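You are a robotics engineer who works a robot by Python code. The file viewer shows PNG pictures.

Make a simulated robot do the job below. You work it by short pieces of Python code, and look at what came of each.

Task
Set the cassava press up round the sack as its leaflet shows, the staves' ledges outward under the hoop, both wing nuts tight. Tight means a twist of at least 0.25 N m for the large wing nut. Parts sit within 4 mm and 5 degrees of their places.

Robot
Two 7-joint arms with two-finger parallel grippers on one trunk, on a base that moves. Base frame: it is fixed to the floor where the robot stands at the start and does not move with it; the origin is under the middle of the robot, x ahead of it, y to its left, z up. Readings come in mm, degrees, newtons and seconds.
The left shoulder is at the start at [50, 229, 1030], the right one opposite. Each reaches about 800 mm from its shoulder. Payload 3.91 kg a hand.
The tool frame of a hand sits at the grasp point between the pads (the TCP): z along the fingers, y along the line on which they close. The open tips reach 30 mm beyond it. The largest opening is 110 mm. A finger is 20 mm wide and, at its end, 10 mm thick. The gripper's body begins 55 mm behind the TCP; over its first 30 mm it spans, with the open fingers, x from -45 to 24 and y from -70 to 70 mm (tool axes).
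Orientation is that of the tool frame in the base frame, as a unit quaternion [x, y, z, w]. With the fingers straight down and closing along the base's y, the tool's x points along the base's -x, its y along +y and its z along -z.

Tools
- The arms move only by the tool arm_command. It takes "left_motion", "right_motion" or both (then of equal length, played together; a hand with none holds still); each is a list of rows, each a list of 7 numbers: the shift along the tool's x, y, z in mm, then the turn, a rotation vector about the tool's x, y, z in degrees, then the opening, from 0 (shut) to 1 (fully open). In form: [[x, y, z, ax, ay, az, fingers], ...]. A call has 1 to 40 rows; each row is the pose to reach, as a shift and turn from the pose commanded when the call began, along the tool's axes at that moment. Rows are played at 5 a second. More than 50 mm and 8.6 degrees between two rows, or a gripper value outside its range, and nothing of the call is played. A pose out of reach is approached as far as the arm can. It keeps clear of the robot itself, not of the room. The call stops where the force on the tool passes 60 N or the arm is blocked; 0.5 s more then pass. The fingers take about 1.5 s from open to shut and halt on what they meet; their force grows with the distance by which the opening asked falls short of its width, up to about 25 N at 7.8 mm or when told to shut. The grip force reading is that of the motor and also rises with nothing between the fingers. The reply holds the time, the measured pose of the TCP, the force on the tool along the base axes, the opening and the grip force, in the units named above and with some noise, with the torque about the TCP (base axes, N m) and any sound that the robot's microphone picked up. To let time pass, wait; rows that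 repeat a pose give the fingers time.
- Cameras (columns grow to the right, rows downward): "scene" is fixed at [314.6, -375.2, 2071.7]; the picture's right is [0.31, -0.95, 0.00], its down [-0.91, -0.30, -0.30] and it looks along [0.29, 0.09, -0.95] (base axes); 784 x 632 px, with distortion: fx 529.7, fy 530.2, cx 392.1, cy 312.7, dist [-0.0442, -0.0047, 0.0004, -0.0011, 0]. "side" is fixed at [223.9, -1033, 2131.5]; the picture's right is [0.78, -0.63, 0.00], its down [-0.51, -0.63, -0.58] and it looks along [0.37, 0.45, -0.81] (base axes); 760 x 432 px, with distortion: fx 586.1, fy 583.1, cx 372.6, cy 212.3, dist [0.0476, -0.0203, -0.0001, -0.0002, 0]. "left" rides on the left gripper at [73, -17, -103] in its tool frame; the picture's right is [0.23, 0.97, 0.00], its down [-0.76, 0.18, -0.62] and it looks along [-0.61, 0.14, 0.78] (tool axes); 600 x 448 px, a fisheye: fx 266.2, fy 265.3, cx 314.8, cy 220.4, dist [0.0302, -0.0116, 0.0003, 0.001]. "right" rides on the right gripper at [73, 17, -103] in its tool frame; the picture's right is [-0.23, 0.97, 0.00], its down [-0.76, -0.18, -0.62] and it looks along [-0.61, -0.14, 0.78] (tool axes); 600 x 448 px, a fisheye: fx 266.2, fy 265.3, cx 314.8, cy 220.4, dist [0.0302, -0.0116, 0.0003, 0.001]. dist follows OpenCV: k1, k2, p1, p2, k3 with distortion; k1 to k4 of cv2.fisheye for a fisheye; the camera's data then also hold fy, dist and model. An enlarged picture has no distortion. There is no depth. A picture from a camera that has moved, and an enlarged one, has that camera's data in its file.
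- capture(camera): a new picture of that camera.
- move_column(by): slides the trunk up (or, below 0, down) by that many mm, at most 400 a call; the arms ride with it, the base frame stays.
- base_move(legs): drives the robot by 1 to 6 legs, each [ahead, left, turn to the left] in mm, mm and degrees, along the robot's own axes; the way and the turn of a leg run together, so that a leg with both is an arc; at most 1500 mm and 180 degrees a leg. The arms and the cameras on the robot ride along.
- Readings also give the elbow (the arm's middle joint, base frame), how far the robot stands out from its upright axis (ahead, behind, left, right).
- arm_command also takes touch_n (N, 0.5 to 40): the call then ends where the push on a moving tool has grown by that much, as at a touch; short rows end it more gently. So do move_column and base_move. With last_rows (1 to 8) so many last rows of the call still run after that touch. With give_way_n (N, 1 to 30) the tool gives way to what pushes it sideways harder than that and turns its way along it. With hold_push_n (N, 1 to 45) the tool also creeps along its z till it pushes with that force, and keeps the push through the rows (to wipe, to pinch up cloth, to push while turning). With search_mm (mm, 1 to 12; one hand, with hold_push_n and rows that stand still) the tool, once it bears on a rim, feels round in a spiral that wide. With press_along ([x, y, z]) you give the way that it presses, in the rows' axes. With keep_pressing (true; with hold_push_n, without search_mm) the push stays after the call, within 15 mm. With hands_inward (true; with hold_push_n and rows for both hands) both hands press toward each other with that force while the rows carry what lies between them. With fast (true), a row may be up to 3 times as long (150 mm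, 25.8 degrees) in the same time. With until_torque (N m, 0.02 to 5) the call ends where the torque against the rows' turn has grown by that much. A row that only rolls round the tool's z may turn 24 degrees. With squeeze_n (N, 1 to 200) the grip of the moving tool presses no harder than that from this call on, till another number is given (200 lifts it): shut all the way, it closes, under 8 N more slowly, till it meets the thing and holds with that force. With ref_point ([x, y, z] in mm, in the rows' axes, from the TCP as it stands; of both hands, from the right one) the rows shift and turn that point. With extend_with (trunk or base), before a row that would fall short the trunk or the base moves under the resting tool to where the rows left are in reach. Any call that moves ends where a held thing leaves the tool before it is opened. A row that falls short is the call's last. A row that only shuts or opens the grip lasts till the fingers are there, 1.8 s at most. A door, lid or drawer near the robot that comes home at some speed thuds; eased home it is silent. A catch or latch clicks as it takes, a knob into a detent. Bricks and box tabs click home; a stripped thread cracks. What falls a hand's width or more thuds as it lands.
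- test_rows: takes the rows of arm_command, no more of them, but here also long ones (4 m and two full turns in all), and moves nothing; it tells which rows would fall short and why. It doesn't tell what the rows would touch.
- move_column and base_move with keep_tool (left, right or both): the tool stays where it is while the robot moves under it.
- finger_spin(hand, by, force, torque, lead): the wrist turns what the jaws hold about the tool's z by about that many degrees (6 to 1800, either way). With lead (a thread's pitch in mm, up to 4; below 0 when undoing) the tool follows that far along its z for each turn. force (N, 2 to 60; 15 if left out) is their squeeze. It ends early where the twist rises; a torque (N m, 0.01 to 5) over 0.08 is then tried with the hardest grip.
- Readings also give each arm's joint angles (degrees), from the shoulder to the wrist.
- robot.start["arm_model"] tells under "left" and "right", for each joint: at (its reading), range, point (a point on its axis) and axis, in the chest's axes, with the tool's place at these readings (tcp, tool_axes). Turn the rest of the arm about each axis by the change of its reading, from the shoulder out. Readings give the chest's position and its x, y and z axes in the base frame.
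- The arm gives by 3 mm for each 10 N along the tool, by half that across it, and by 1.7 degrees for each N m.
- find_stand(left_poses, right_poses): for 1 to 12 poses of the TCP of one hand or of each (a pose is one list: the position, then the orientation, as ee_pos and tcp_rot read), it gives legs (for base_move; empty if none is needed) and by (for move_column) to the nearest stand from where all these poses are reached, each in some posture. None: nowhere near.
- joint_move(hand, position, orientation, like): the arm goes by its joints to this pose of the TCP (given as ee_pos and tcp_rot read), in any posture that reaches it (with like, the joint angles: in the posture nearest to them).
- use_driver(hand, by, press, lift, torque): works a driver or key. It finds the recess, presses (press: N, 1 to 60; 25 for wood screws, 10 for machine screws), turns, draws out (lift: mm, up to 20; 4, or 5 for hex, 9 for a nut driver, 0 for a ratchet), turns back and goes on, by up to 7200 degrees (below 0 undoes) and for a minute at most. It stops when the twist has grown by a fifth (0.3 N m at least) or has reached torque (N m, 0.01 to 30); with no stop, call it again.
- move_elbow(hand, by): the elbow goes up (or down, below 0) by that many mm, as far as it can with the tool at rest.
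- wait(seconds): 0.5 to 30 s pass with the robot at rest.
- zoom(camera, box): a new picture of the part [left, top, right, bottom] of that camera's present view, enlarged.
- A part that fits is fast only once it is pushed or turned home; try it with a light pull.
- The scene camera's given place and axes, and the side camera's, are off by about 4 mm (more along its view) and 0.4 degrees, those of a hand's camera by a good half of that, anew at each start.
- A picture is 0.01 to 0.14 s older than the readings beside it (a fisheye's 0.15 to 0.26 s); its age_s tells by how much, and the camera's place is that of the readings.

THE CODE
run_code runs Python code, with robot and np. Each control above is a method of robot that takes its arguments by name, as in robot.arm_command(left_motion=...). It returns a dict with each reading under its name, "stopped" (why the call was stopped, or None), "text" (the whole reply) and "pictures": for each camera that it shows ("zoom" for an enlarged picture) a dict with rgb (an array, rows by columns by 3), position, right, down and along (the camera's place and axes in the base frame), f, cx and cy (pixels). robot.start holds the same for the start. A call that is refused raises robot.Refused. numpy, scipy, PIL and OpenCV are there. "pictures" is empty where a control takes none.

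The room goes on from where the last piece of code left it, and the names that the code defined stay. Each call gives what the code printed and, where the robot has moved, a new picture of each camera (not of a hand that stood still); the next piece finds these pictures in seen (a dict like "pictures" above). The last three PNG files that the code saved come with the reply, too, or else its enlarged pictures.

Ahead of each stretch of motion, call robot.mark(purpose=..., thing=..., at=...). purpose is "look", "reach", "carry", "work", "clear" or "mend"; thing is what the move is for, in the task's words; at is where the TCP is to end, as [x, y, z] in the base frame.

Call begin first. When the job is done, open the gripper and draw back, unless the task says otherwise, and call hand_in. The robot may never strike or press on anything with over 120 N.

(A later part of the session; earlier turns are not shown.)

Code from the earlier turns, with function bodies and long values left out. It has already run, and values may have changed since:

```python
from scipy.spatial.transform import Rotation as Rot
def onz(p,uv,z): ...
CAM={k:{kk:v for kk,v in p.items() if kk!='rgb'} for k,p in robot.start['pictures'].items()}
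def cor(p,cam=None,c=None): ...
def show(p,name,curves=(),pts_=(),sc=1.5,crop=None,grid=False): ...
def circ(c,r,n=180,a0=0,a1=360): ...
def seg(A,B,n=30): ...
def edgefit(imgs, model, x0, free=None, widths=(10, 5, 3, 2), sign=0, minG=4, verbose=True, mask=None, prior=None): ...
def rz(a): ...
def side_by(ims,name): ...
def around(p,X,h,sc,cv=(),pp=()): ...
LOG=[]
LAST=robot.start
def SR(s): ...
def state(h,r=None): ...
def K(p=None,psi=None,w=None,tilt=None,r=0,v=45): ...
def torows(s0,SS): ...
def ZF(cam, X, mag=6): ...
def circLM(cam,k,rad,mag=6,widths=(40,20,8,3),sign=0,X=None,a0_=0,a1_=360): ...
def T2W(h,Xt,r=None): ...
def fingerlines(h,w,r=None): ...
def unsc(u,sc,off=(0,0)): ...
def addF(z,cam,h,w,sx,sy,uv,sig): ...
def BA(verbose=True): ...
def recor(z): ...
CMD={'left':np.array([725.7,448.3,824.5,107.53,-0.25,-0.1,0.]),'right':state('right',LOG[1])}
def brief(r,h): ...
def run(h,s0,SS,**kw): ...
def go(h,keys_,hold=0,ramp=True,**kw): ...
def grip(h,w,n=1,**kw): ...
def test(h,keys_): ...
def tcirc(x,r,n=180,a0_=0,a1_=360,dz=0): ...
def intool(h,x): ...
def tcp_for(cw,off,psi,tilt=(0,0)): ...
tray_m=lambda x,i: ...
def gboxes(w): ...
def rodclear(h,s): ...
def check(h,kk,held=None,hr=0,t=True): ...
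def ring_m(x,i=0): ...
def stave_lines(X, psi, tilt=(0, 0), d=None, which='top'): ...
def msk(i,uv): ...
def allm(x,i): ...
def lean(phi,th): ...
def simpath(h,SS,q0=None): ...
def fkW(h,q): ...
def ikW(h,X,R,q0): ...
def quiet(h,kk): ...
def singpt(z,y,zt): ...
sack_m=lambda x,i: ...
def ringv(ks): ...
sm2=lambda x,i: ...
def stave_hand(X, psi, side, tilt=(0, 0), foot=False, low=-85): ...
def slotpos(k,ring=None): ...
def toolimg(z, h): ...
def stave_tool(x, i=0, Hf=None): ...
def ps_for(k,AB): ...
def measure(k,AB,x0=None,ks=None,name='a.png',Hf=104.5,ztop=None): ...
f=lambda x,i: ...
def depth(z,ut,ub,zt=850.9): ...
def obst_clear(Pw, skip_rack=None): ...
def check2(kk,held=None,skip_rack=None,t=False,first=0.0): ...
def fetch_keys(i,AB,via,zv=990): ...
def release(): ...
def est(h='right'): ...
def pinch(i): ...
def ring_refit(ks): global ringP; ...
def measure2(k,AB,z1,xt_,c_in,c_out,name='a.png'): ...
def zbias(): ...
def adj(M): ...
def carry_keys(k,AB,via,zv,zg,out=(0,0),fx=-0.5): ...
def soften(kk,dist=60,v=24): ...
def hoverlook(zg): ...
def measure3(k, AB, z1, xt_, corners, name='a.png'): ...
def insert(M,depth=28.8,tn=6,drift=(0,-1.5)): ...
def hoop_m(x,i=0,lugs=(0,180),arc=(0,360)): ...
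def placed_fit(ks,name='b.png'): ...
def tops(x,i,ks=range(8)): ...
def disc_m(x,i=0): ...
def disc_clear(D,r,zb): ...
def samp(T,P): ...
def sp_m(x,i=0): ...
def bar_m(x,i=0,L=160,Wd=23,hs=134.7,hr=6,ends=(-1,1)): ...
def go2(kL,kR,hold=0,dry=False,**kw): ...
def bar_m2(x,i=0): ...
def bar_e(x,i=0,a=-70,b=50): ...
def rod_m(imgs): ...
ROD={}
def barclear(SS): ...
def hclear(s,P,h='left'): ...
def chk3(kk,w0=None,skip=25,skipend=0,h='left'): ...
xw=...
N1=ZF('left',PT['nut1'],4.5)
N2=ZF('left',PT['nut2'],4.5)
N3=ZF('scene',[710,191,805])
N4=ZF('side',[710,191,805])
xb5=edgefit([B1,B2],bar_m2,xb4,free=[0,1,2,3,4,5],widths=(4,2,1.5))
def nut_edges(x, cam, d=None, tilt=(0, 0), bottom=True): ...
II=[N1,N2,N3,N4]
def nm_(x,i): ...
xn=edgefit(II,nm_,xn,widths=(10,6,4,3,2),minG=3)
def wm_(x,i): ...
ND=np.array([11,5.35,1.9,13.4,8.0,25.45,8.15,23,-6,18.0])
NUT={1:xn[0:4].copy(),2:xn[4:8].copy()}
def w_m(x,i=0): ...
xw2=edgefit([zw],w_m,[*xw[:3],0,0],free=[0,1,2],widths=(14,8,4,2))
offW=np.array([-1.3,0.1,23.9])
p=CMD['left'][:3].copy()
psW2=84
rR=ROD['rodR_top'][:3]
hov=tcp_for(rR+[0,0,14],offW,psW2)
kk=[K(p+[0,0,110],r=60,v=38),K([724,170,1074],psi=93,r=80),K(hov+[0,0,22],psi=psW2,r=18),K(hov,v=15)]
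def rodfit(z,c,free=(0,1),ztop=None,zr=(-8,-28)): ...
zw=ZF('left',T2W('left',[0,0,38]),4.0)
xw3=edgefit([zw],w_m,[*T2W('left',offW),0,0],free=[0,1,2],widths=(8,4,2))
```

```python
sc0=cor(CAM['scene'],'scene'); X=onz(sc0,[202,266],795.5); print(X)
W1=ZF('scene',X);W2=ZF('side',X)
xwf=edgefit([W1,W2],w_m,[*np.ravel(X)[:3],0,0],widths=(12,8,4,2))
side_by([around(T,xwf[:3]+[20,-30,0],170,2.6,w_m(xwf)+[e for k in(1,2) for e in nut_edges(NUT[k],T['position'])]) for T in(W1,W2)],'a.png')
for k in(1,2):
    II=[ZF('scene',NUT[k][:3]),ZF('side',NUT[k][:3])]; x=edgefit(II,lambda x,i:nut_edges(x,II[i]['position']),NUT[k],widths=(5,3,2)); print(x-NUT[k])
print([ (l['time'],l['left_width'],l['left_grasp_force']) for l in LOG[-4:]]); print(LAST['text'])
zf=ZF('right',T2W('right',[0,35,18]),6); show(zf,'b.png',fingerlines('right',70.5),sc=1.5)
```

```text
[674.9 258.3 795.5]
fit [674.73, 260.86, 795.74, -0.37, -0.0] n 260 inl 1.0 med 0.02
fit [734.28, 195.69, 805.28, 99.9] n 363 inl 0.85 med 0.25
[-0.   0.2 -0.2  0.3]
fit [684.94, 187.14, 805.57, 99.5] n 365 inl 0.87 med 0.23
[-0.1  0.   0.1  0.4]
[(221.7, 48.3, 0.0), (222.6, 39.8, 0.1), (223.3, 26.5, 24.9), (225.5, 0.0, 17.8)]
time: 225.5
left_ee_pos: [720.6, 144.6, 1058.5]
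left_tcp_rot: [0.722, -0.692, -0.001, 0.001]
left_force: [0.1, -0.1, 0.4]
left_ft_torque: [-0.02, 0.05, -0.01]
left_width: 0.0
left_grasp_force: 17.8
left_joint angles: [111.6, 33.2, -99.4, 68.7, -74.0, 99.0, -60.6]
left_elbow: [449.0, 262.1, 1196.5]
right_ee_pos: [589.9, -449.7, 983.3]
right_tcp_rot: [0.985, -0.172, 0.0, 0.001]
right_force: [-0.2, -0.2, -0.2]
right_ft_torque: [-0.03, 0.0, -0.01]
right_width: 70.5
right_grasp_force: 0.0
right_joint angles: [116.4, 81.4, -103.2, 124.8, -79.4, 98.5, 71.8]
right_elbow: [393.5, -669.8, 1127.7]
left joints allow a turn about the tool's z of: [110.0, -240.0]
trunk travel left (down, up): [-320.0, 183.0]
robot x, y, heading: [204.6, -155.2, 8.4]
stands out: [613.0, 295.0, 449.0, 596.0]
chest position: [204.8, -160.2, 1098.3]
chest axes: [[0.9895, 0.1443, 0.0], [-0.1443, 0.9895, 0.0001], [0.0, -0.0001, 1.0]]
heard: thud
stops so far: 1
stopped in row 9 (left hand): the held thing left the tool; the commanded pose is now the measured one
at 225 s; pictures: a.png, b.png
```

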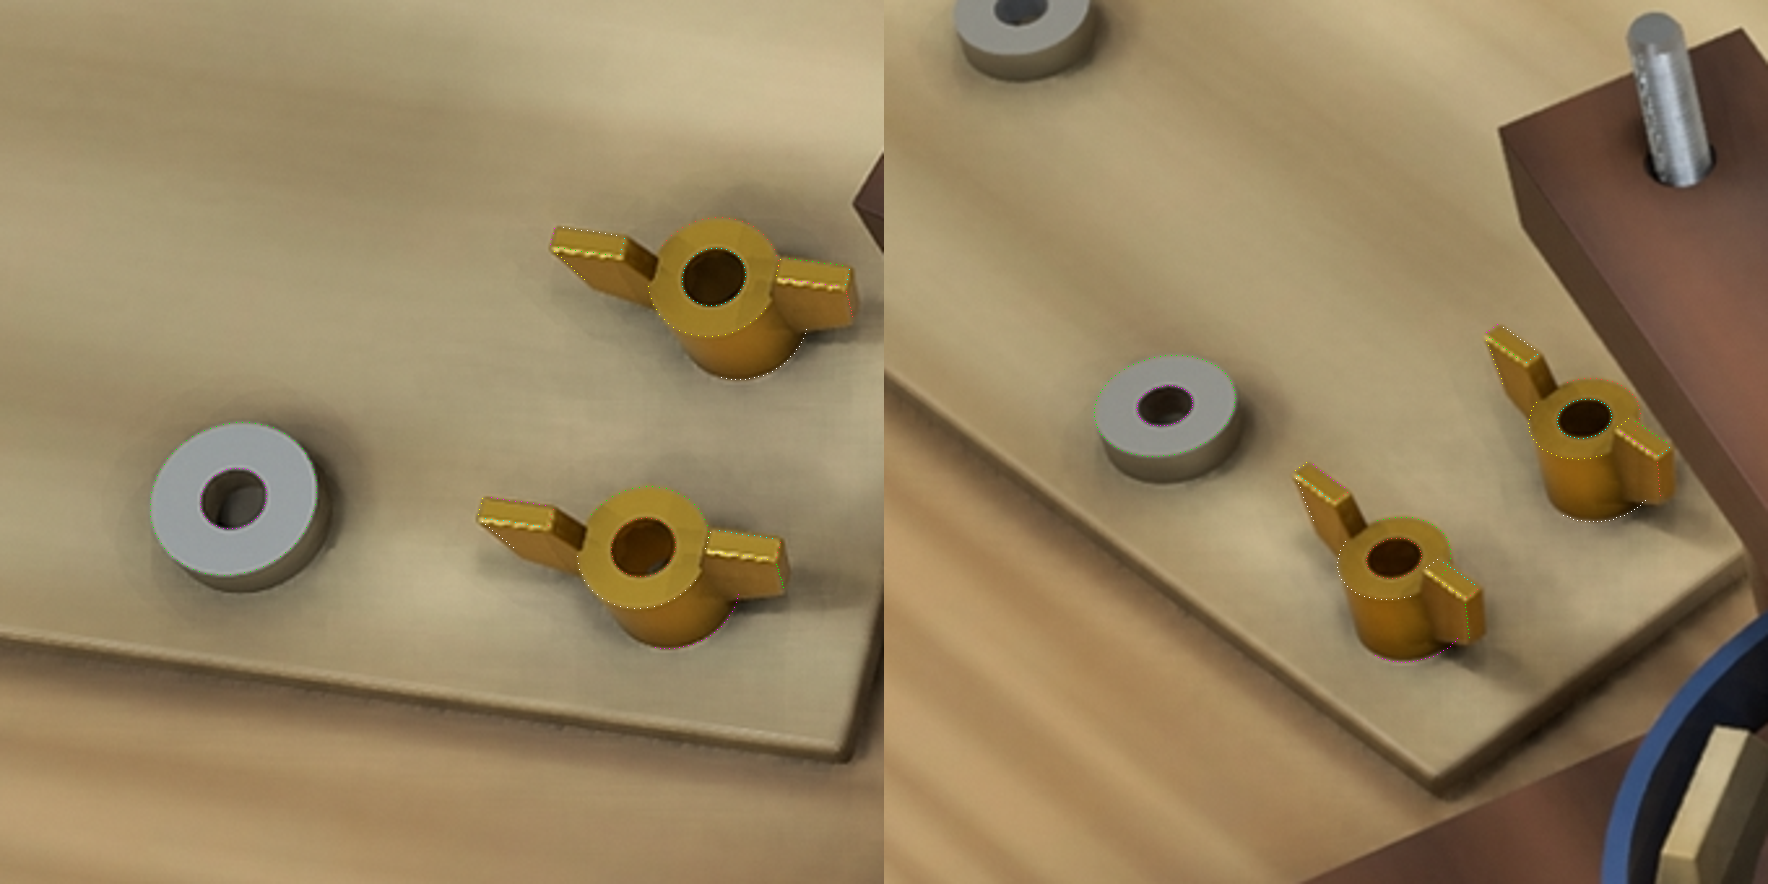

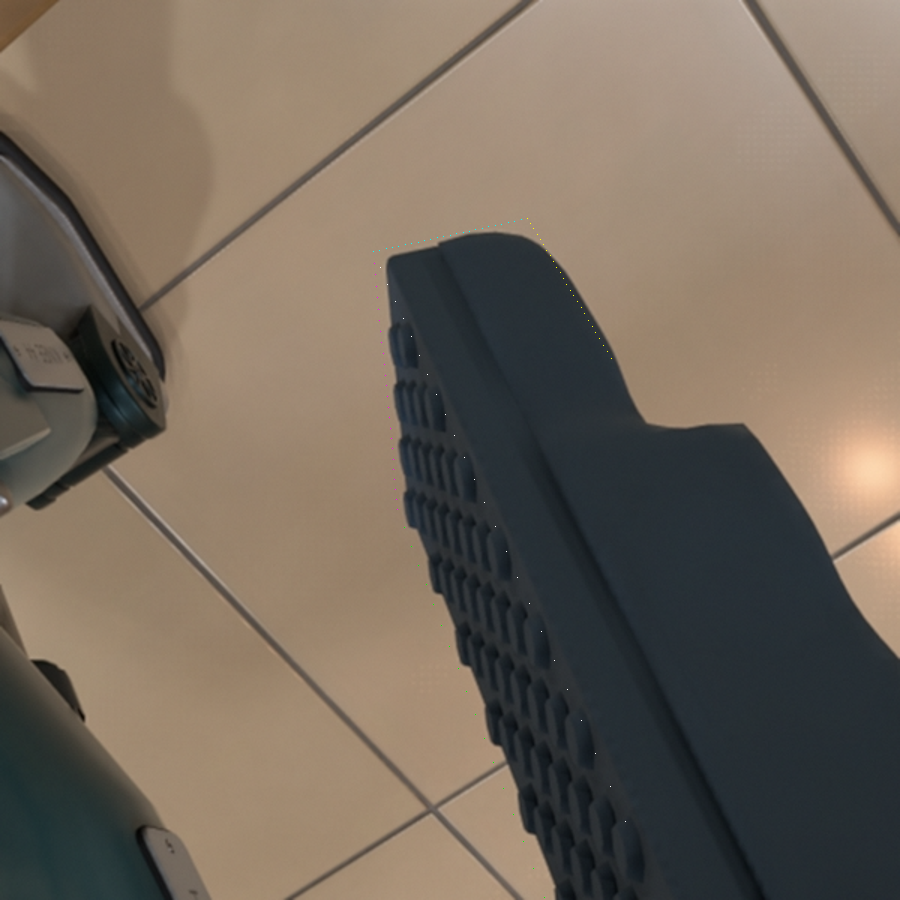

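```python
p=CMD['left'][:3].copy(); gW=np.array([674.7,260.9,817.5])
kk=[K([690,235,1010],psi=95,w=42,r=60),K(gW+[0,0,80],psi=96,r=40,v=40),K(gW+[0,0,14],v=25)]
assert chk3(kk,skip=0)
robot.mark(purpose='mend',thing='washer',at=list(gW))
r=go('left',kk,hold=2)
zw=ZF('left',xwf[:3],3.5)
xw=edgefit([zw],w_m,[*xwf[:3],0,0],free=[0,1,2],widths=(14,8,4,2)); print(intool('left',xw),est('left'))
show(zw,'a.png',w_m(xw,0)+fingerlines('left',42),sc=1.3)
```

```text
bar 52.5 box 5 [676. 258. 899.  96.] | rod 59.3 box 3 [ 719.  149. 1056.   93.] | hoop 136.4 box 5 [675. 261. 837.  96.] | 10 every row is in reach
t=227.9 left pos [675.7 260.  832.7] psi 95.75 tilt [-0.08, -0.08] err [1.0, -0.9, 1.2, -0.2, -0.1, -0.1] w 41.6 gf 0.0 F [-0.6, -0.2, 0.3] T [0.0, 0.01, 0.0] q [91.7, 51.6, -107.1, 78.9, -85.7, 74.7, -65.9] cz 1098.8
fit [675.82, 261.33, 796.28, 0.0, 0.0] n 129 inl 0.99 med 0.06
(array([-1.4, -0.2, 36.4]), array([ 0.1, -0.1])) [675.3 259.9 832.2]
at 228 s; pictures: scene, left, side, a.png
```

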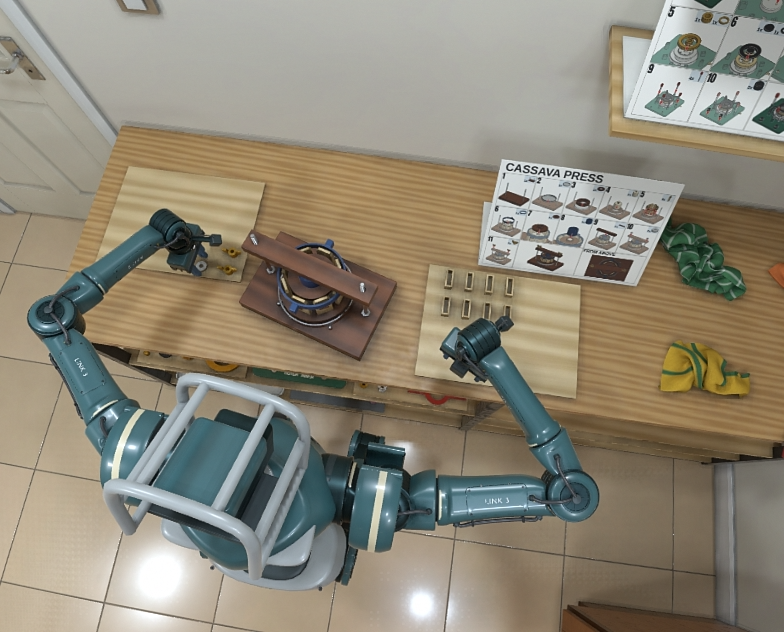

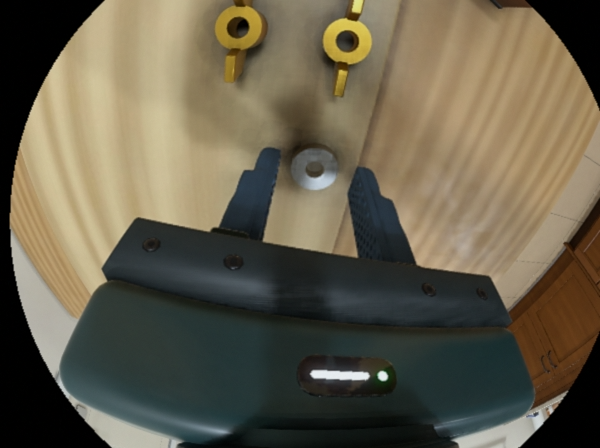

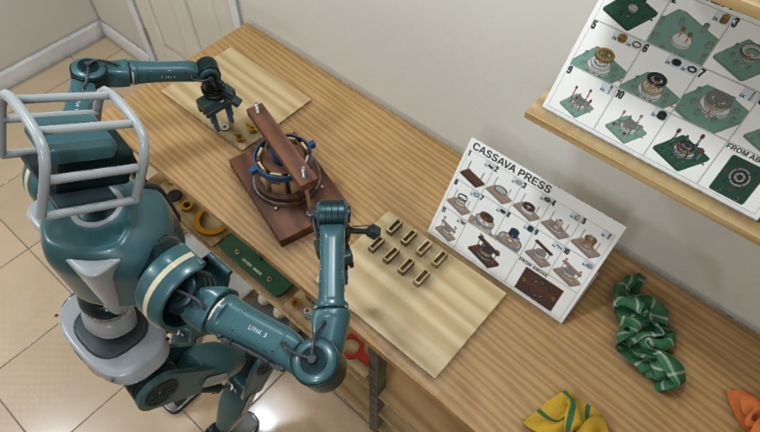

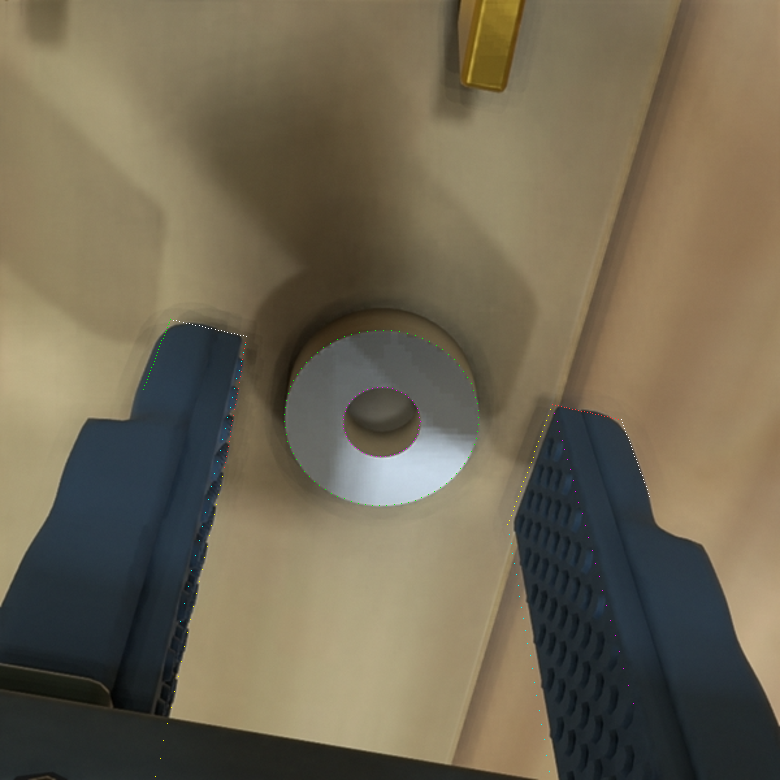

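```python
p=CMD['left'][:3].copy()
r=go('left',[K(p+[0,1.2,-10],w=36,v=5),K(p+[0,1.2,-18],v=2.5)],ramp=False,touch_n=2)
r=grip('left',0,squeeze_n=8)
zw=ZF('left',T2W('left',[0,0,24]),4.5)
xw2=edgefit([zw],w_m,[*T2W('left',[0,0,22]),0,0],free=[0,1,2],widths=(14,8,4,2)); print(intool('left',xw2))
show(zw,'a.png',w_m(xw2,0)+fingerlines('left',28),sc=1.3)
```

```text
(cmd reset) stopped in row 6 (left hand): the force on the tool changed by as much as was asked; the commanded pose now lies on the row's line, as far along as the tool got
t=229.6 left pos [675.3 263.1 817.5] psi 95.91 tilt [-0.09, 0.08] err [0.0, 0.0, 0.0, 0.0, 0.0, 0.0] w 36.1 gf 0.0 F [0.3, 0.9, 0.2] T [-0.01, 0.0, 0.0] q [90.6, 50.9, -108.8, 77.7, -85.5, 72.2, -66.4] cz 1103.6
   ! stopped in row 6 (left hand): the force on the tool changed by as much as was asked; the commanded pose now lies on the row's line, as far along as the tool got
t=230.6 left pos [675.4 263.1 817.6] psi 95.91 tilt [-0.09, 0.08] err [0.1, 0.0, 0.1, 0.0, 0.0, 0.0] w 26.9 gf 6.8 F [0.1, 0.7, 0.9] T [0.01, 0.02, -0.03] q [90.6, 50.9, -108.8, 77.7, -85.5, 72.2, -66.4] cz 1103.6
fit [675.33, 262.81, 794.71, 0.0, 0.0] n 129 inl 0.92 med 0.23
(array([ 0.3,  0.1, 22.9]), array([0.1, 0.1]))
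at 231 s; pictures: scene, left, side, a.png
```

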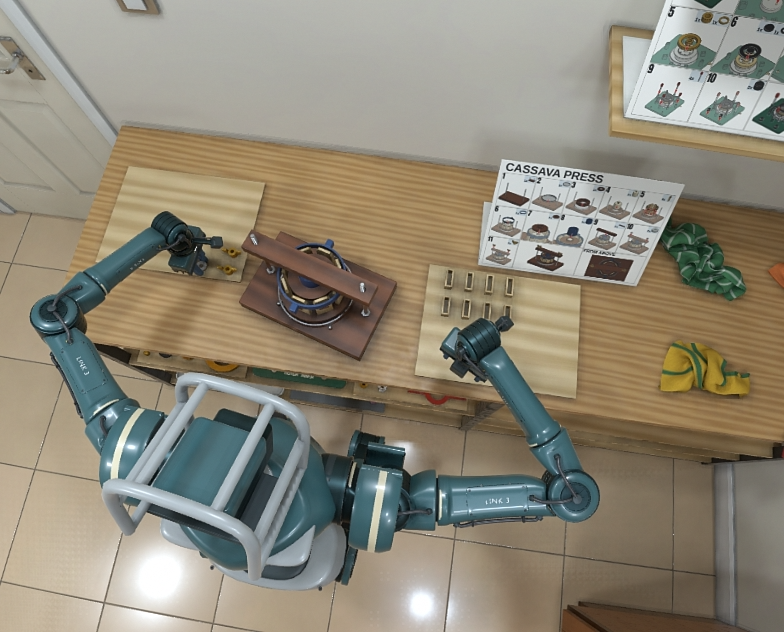

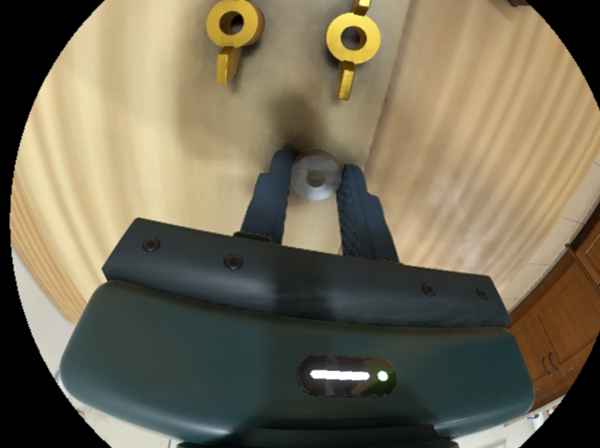

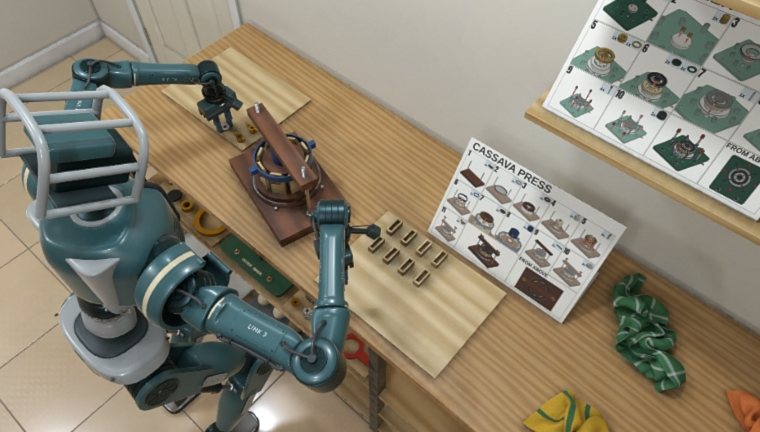

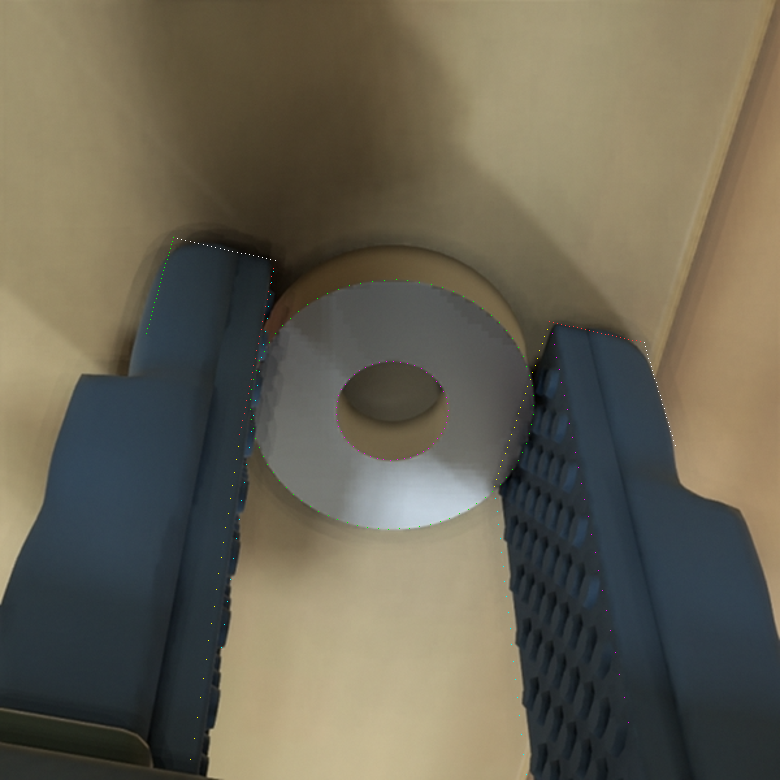

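```python
p=CMD['left'][:3].copy()
r=go('left',[K(p+[0,0,10],v=6)],ramp=False,hold=3)
def wlook(name='a.png',free=(0,1,2,3,4)):
    z=ZF('left',T2W('left',[0,0,24]),4.5)
    x=edgefit([z],lambda x,i:w_m(x)+[tcirc(x,14,30,state('left')[3]+180-50,state('left')[3]+180+50,dz=-8)],[*T2W('left',[0.3,0,23]),0,0],free=list(free),widths=(14,8,4,2),minG=2); print(intool('left',x))
    return x,show(z,name,w_m(x,0),sc=1.3)
x1,i1=wlook(None)
side_by([show(zw,None,sc=1.3),i1],'a.png')
```

```text
t=231.7 left pos [675.3 263.2 827.1] psi 95.91 tilt [-0.09, 0.08] err [0.0, 0.1, -0.4, 0.0, -0.1, 0.1] w 26.8 gf 6.6 F [-0.7, 0.4, -0.8] T [-0.02, -0.03, 0.02] q [91.5, 51.3, -108.4, 78.0, -85.3, 73.4, -66.6] cz 1103.6
fit [675.23, 262.89, 804.22, -0.04, 0.08] n 153 inl 0.96 med 0.2
(array([ 0.3,  0.1, 22.9]), array([0., 0.]))
at 232 s; pictures: scene, left, side, a.png
```

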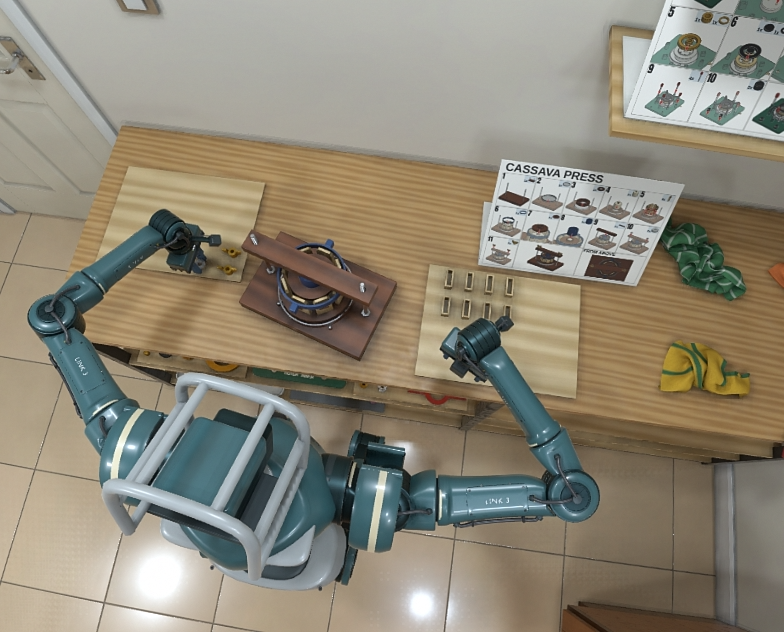

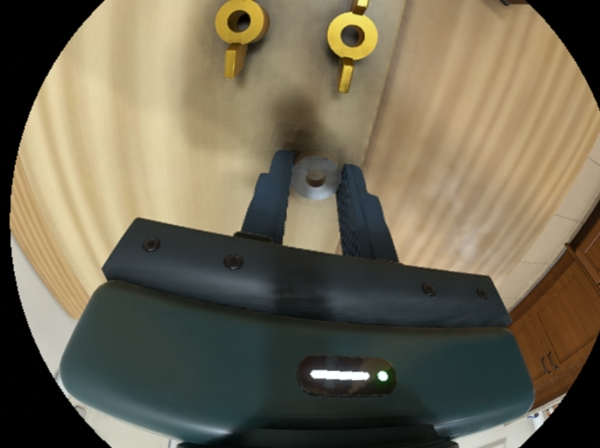

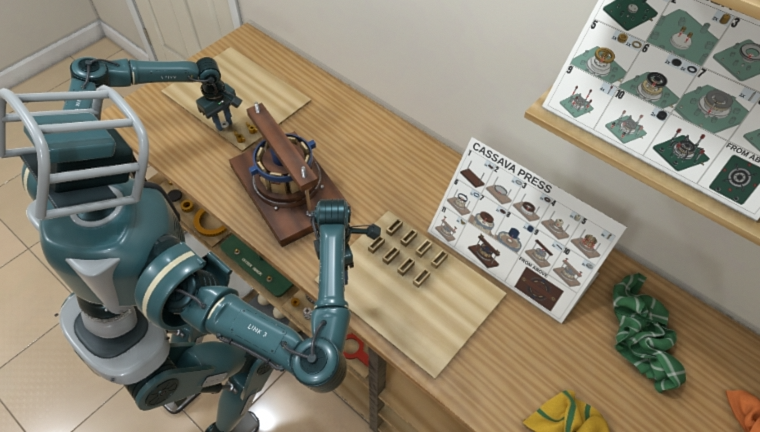

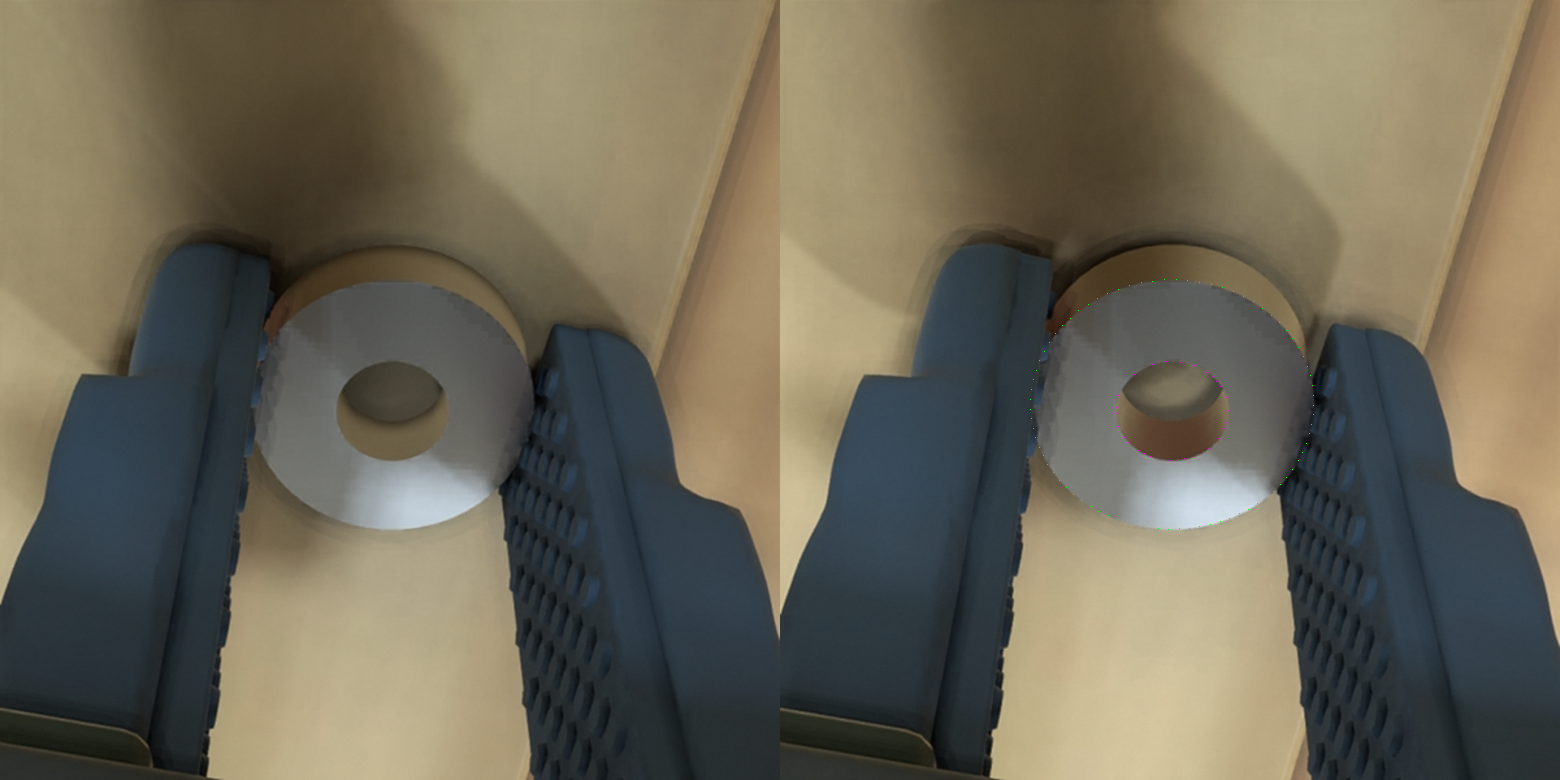

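```python
offW=np.array([0.3,0.1,22.9]); p=CMD['left'][:3].copy()
hov=tcp_for(rR+[0,0,14],offW,psW2); print(hov)
kk=[K(p+[0,0,100],r=60,v=28),K([700,170,1072],psi=93,r=80,v=32),K(hov+[0,0,21],psi=psW2,r=18,v=34),K(hov,v=12)]
assert chk3(kk,skipend=15)
robot.mark(purpose='carry',thing='washer',at=list(hov-[0,0,37]))
r=go('left',kk,hold=2)
zw=ZF('left',T2W('left',[0,0,38]),4.0)
xw3=edgefit([zw],w_m,[*T2W('left',offW),0,0],free=[0,1,2],widths=(8,4,2)); print(intool('left',xw3))
show(zw,'a.png',w_m(xw3,0)+[circ(rR,3.9,40),circ([*rR[:2],983.7],6,40)],sc=1.6)
```

```text
[ 678.7 -193.5 1052. ]
bar 54.5 box 3 [ 696.  120. 1069.   92.] | rod 23.9 box 4 [ 680. -178. 1069.   84.] | hoop 111.4 box 3 [ 692.   28. 1072.   89.] | 22 every row is in reach
t=236.6 left pos [ 677.5 -195.4 1051.5] psi 84.16 tilt [-0.25, -0.07] err [-1.2, -1.9, -0.5, 0.2, -0.2, -0.1] w 26.8 gf 6.3 F [0.1, 0.2, -0.3] T [0.01, -0.05, 0.01] q [111.3, -7.6, -94.2, 60.5, -68.2, 94.1, -35.9] cz 1103.1
fit [677.41, -195.62, 1028.39, 0.0, 0.0] n 122 inl 0.93 med 0.19
(array([ 0.1,  0.1, 23.1]), array([ 0.2, -0.1]))
at 237 s; pictures: scene, left, side, a.png
```

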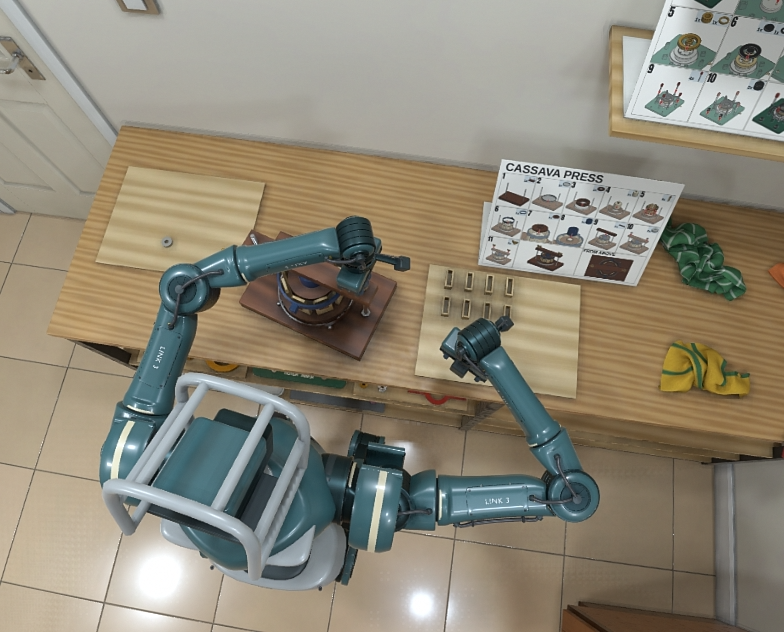

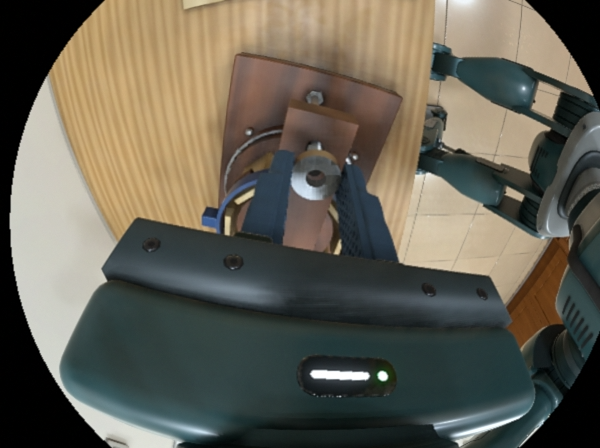

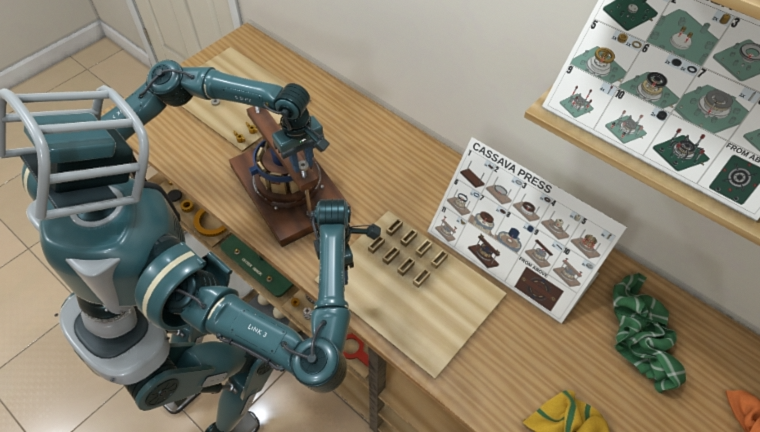

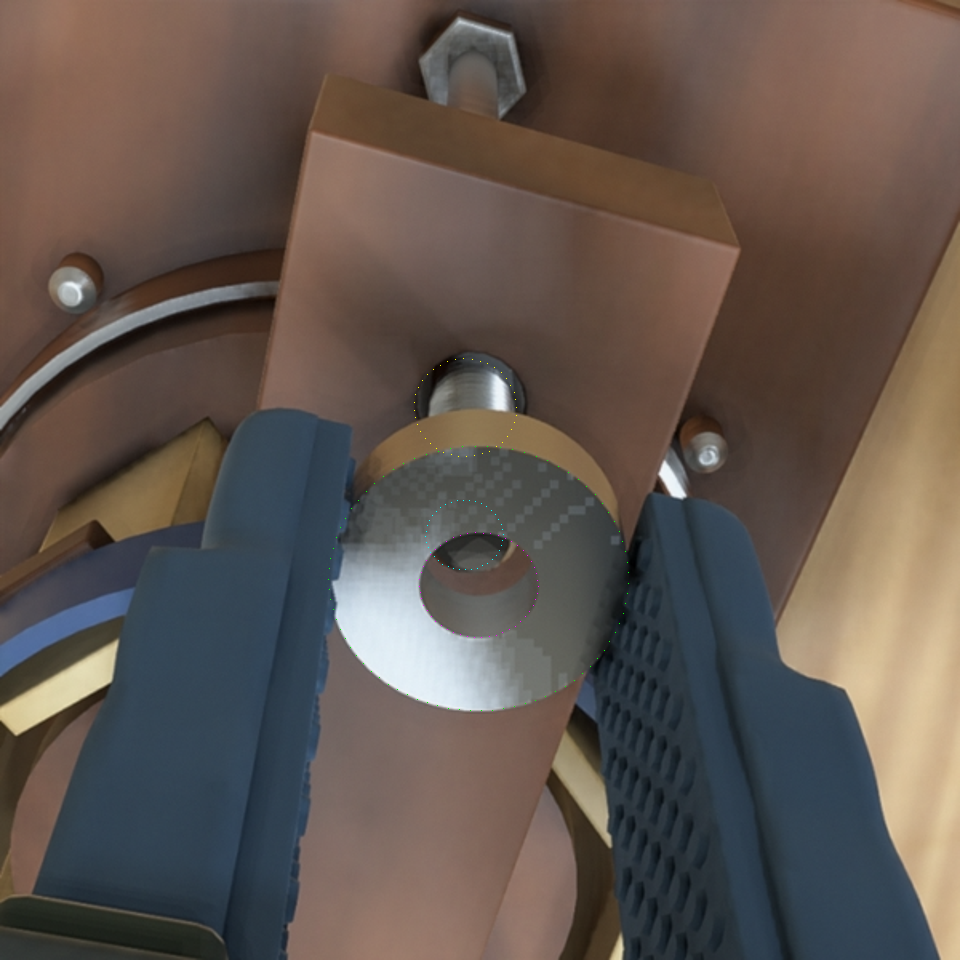

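```python
def barend(x,s,a=95):
    R=Rot.from_rotvec(np.radians([x[3],x[4],0])).as_matrix()@rz(x[5]); L,Wd,hs=159.61,23.89,134.68
    return [e@R.T+x[:3] for e in (seg((s*L,-Wd+3,0),(s*L,Wd-3,0),24),seg((s*a,Wd,0),(s*(L-3),Wd,0),30),seg((s*a,-Wd,0),(s*(L-3),-Wd,0),30))]
def wmeasure(rod,s,name='a.png'):
    z=ZF('left',T2W('left',[0,0,42]),3.5)
    xw=edgefit([z],w_m,[*T2W('left',offW),0,0],free=[0,1,2],widths=(8,4,2),verbose=False)
    II=[ZF('scene',rod),ZF('side',rod)]
    xbf=edgefit(II,lambda x,i:barend(x,s,60),xb5[:6],free=[0,1,2],widths=(3,2,1.5))
    xbh=edgefit([z],lambda x,i:barend(x,s,125 if s<0 else 60),xbf,free=[0,1,2],widths=(12,6,3,2),minG=2)
    sh=xbh[:3]-xbf[:3]; print('hand frame shift',np.round(sh,2),'washer - rod (hand)',np.round(xw[:3]-sh-rod,2))
    xwf=edgefit(II,w_m,[*(xw[:3]-sh),0,0],free=[0,1],widths=(3,2,1.5)); print('washer - rod (fixed)',np.round(xwf[:3]-rod,2))
    side_by([show(z,None,w_m(xw)+barend(xbh,s)+[circ(rod+sh,3.9,40),circ(rod+sh-[0,0,2],5,40)],sc=1.4)]+[around(T,rod,90,3,w_m(xwf)+[circ(rod,3.9,30)]) for T in II],name)
    return xw[:3]-sh-rod,xwf[:3]-rod
dh,df=wmeasure(rR,-1)
```

```text
fit [695.63, -60.24, 983.15, 0.07, 0.4, 82.88] n 142 inl 0.97 med 0.23
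fit [694.96, -61.0, 985.19, 0.07, 0.4, 82.88] n 82 inl 0.87 med 0.23
hand frame shift [-0.7 -0.8  2. ] washer - rod (hand) [-0.4 -1.1 11.2]
fit [678.62, -194.44, 1026.32, 0.0, 0.0] n 154 inl 0.84 med 0.21
washer - rod (fixed) [ 0.1 -0.7 11.2]
at 237 s; pictures: a.png
```

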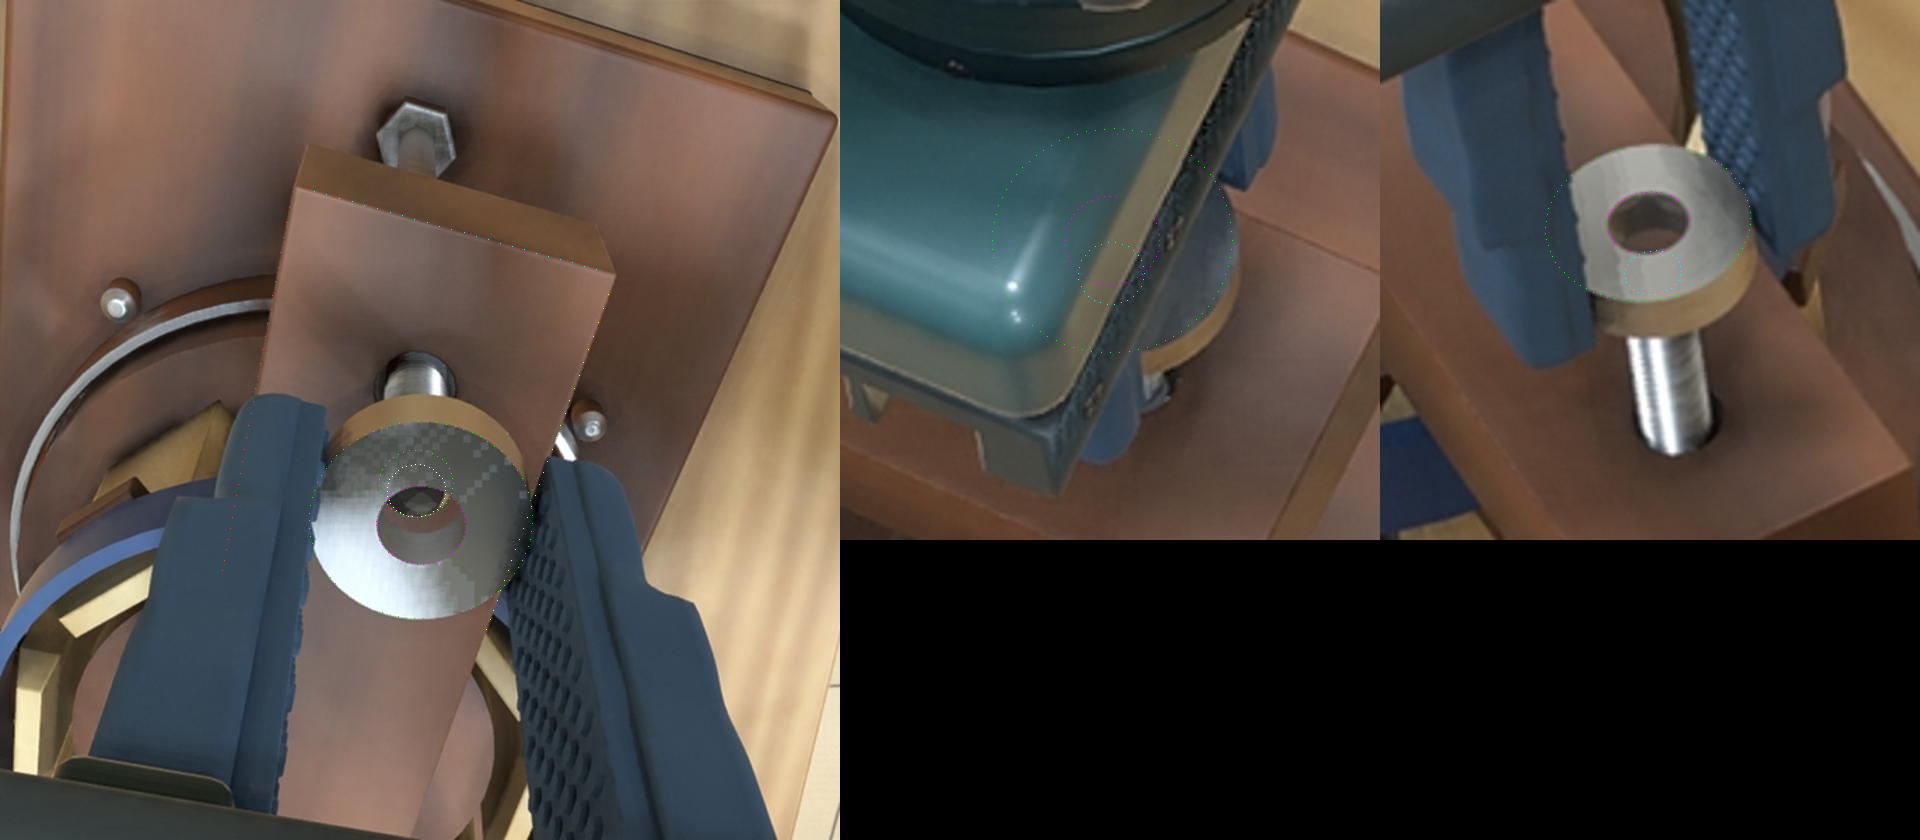

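```python
p=CMD['left'][:3].copy()
r=go('left',[K(p+[0.2,0.7,-2.5],v=2.5),K(p+[0.2,0.7,-10],v=3.5),K(p+[0.2,0.7,-34],v=6)],ramp=False,touch_n=2.5)
dh,df=wmeasure(rR,-1); print('gap',dh[2]+rR[2]-8-983.2)
```

```text
t=238.6 left pos [ 679.1 -193.5 1018.6] psi 84.16 tilt [-0.25, -0.07] err [0.2, -0.7, 0.6, 0.2, -0.2, -0.1] w 26.8 gf 6.6 F [-0.4, 0.2, 0.3] T [0.01, -0.04, -0.03] q [108.4, -6.7, -96.0, 63.5, -70.1, 90.8, -34.7] cz 1103.1
fit [695.86, -60.26, 982.99, 0.07, 0.4, 82.88] n 129 inl 0.92 med 0.24
fit [695.73, -60.55, 980.74, 0.07, 0.4, 82.88] n 63 inl 0.92 med 0.24
hand frame shift [-0.1 -0.3 -2.2] washer - rod (hand) [  0.7   0.3 -17.4]
fit [679.12, -194.41, 997.8, 0.0, 0.0] n 112 inl 0.78 med 0.48
washer - rod (fixed) [  0.6  -0.6 -17.4]
gap 6.595007434694708
at 239 s; pictures: scene, left, side, a.png
```

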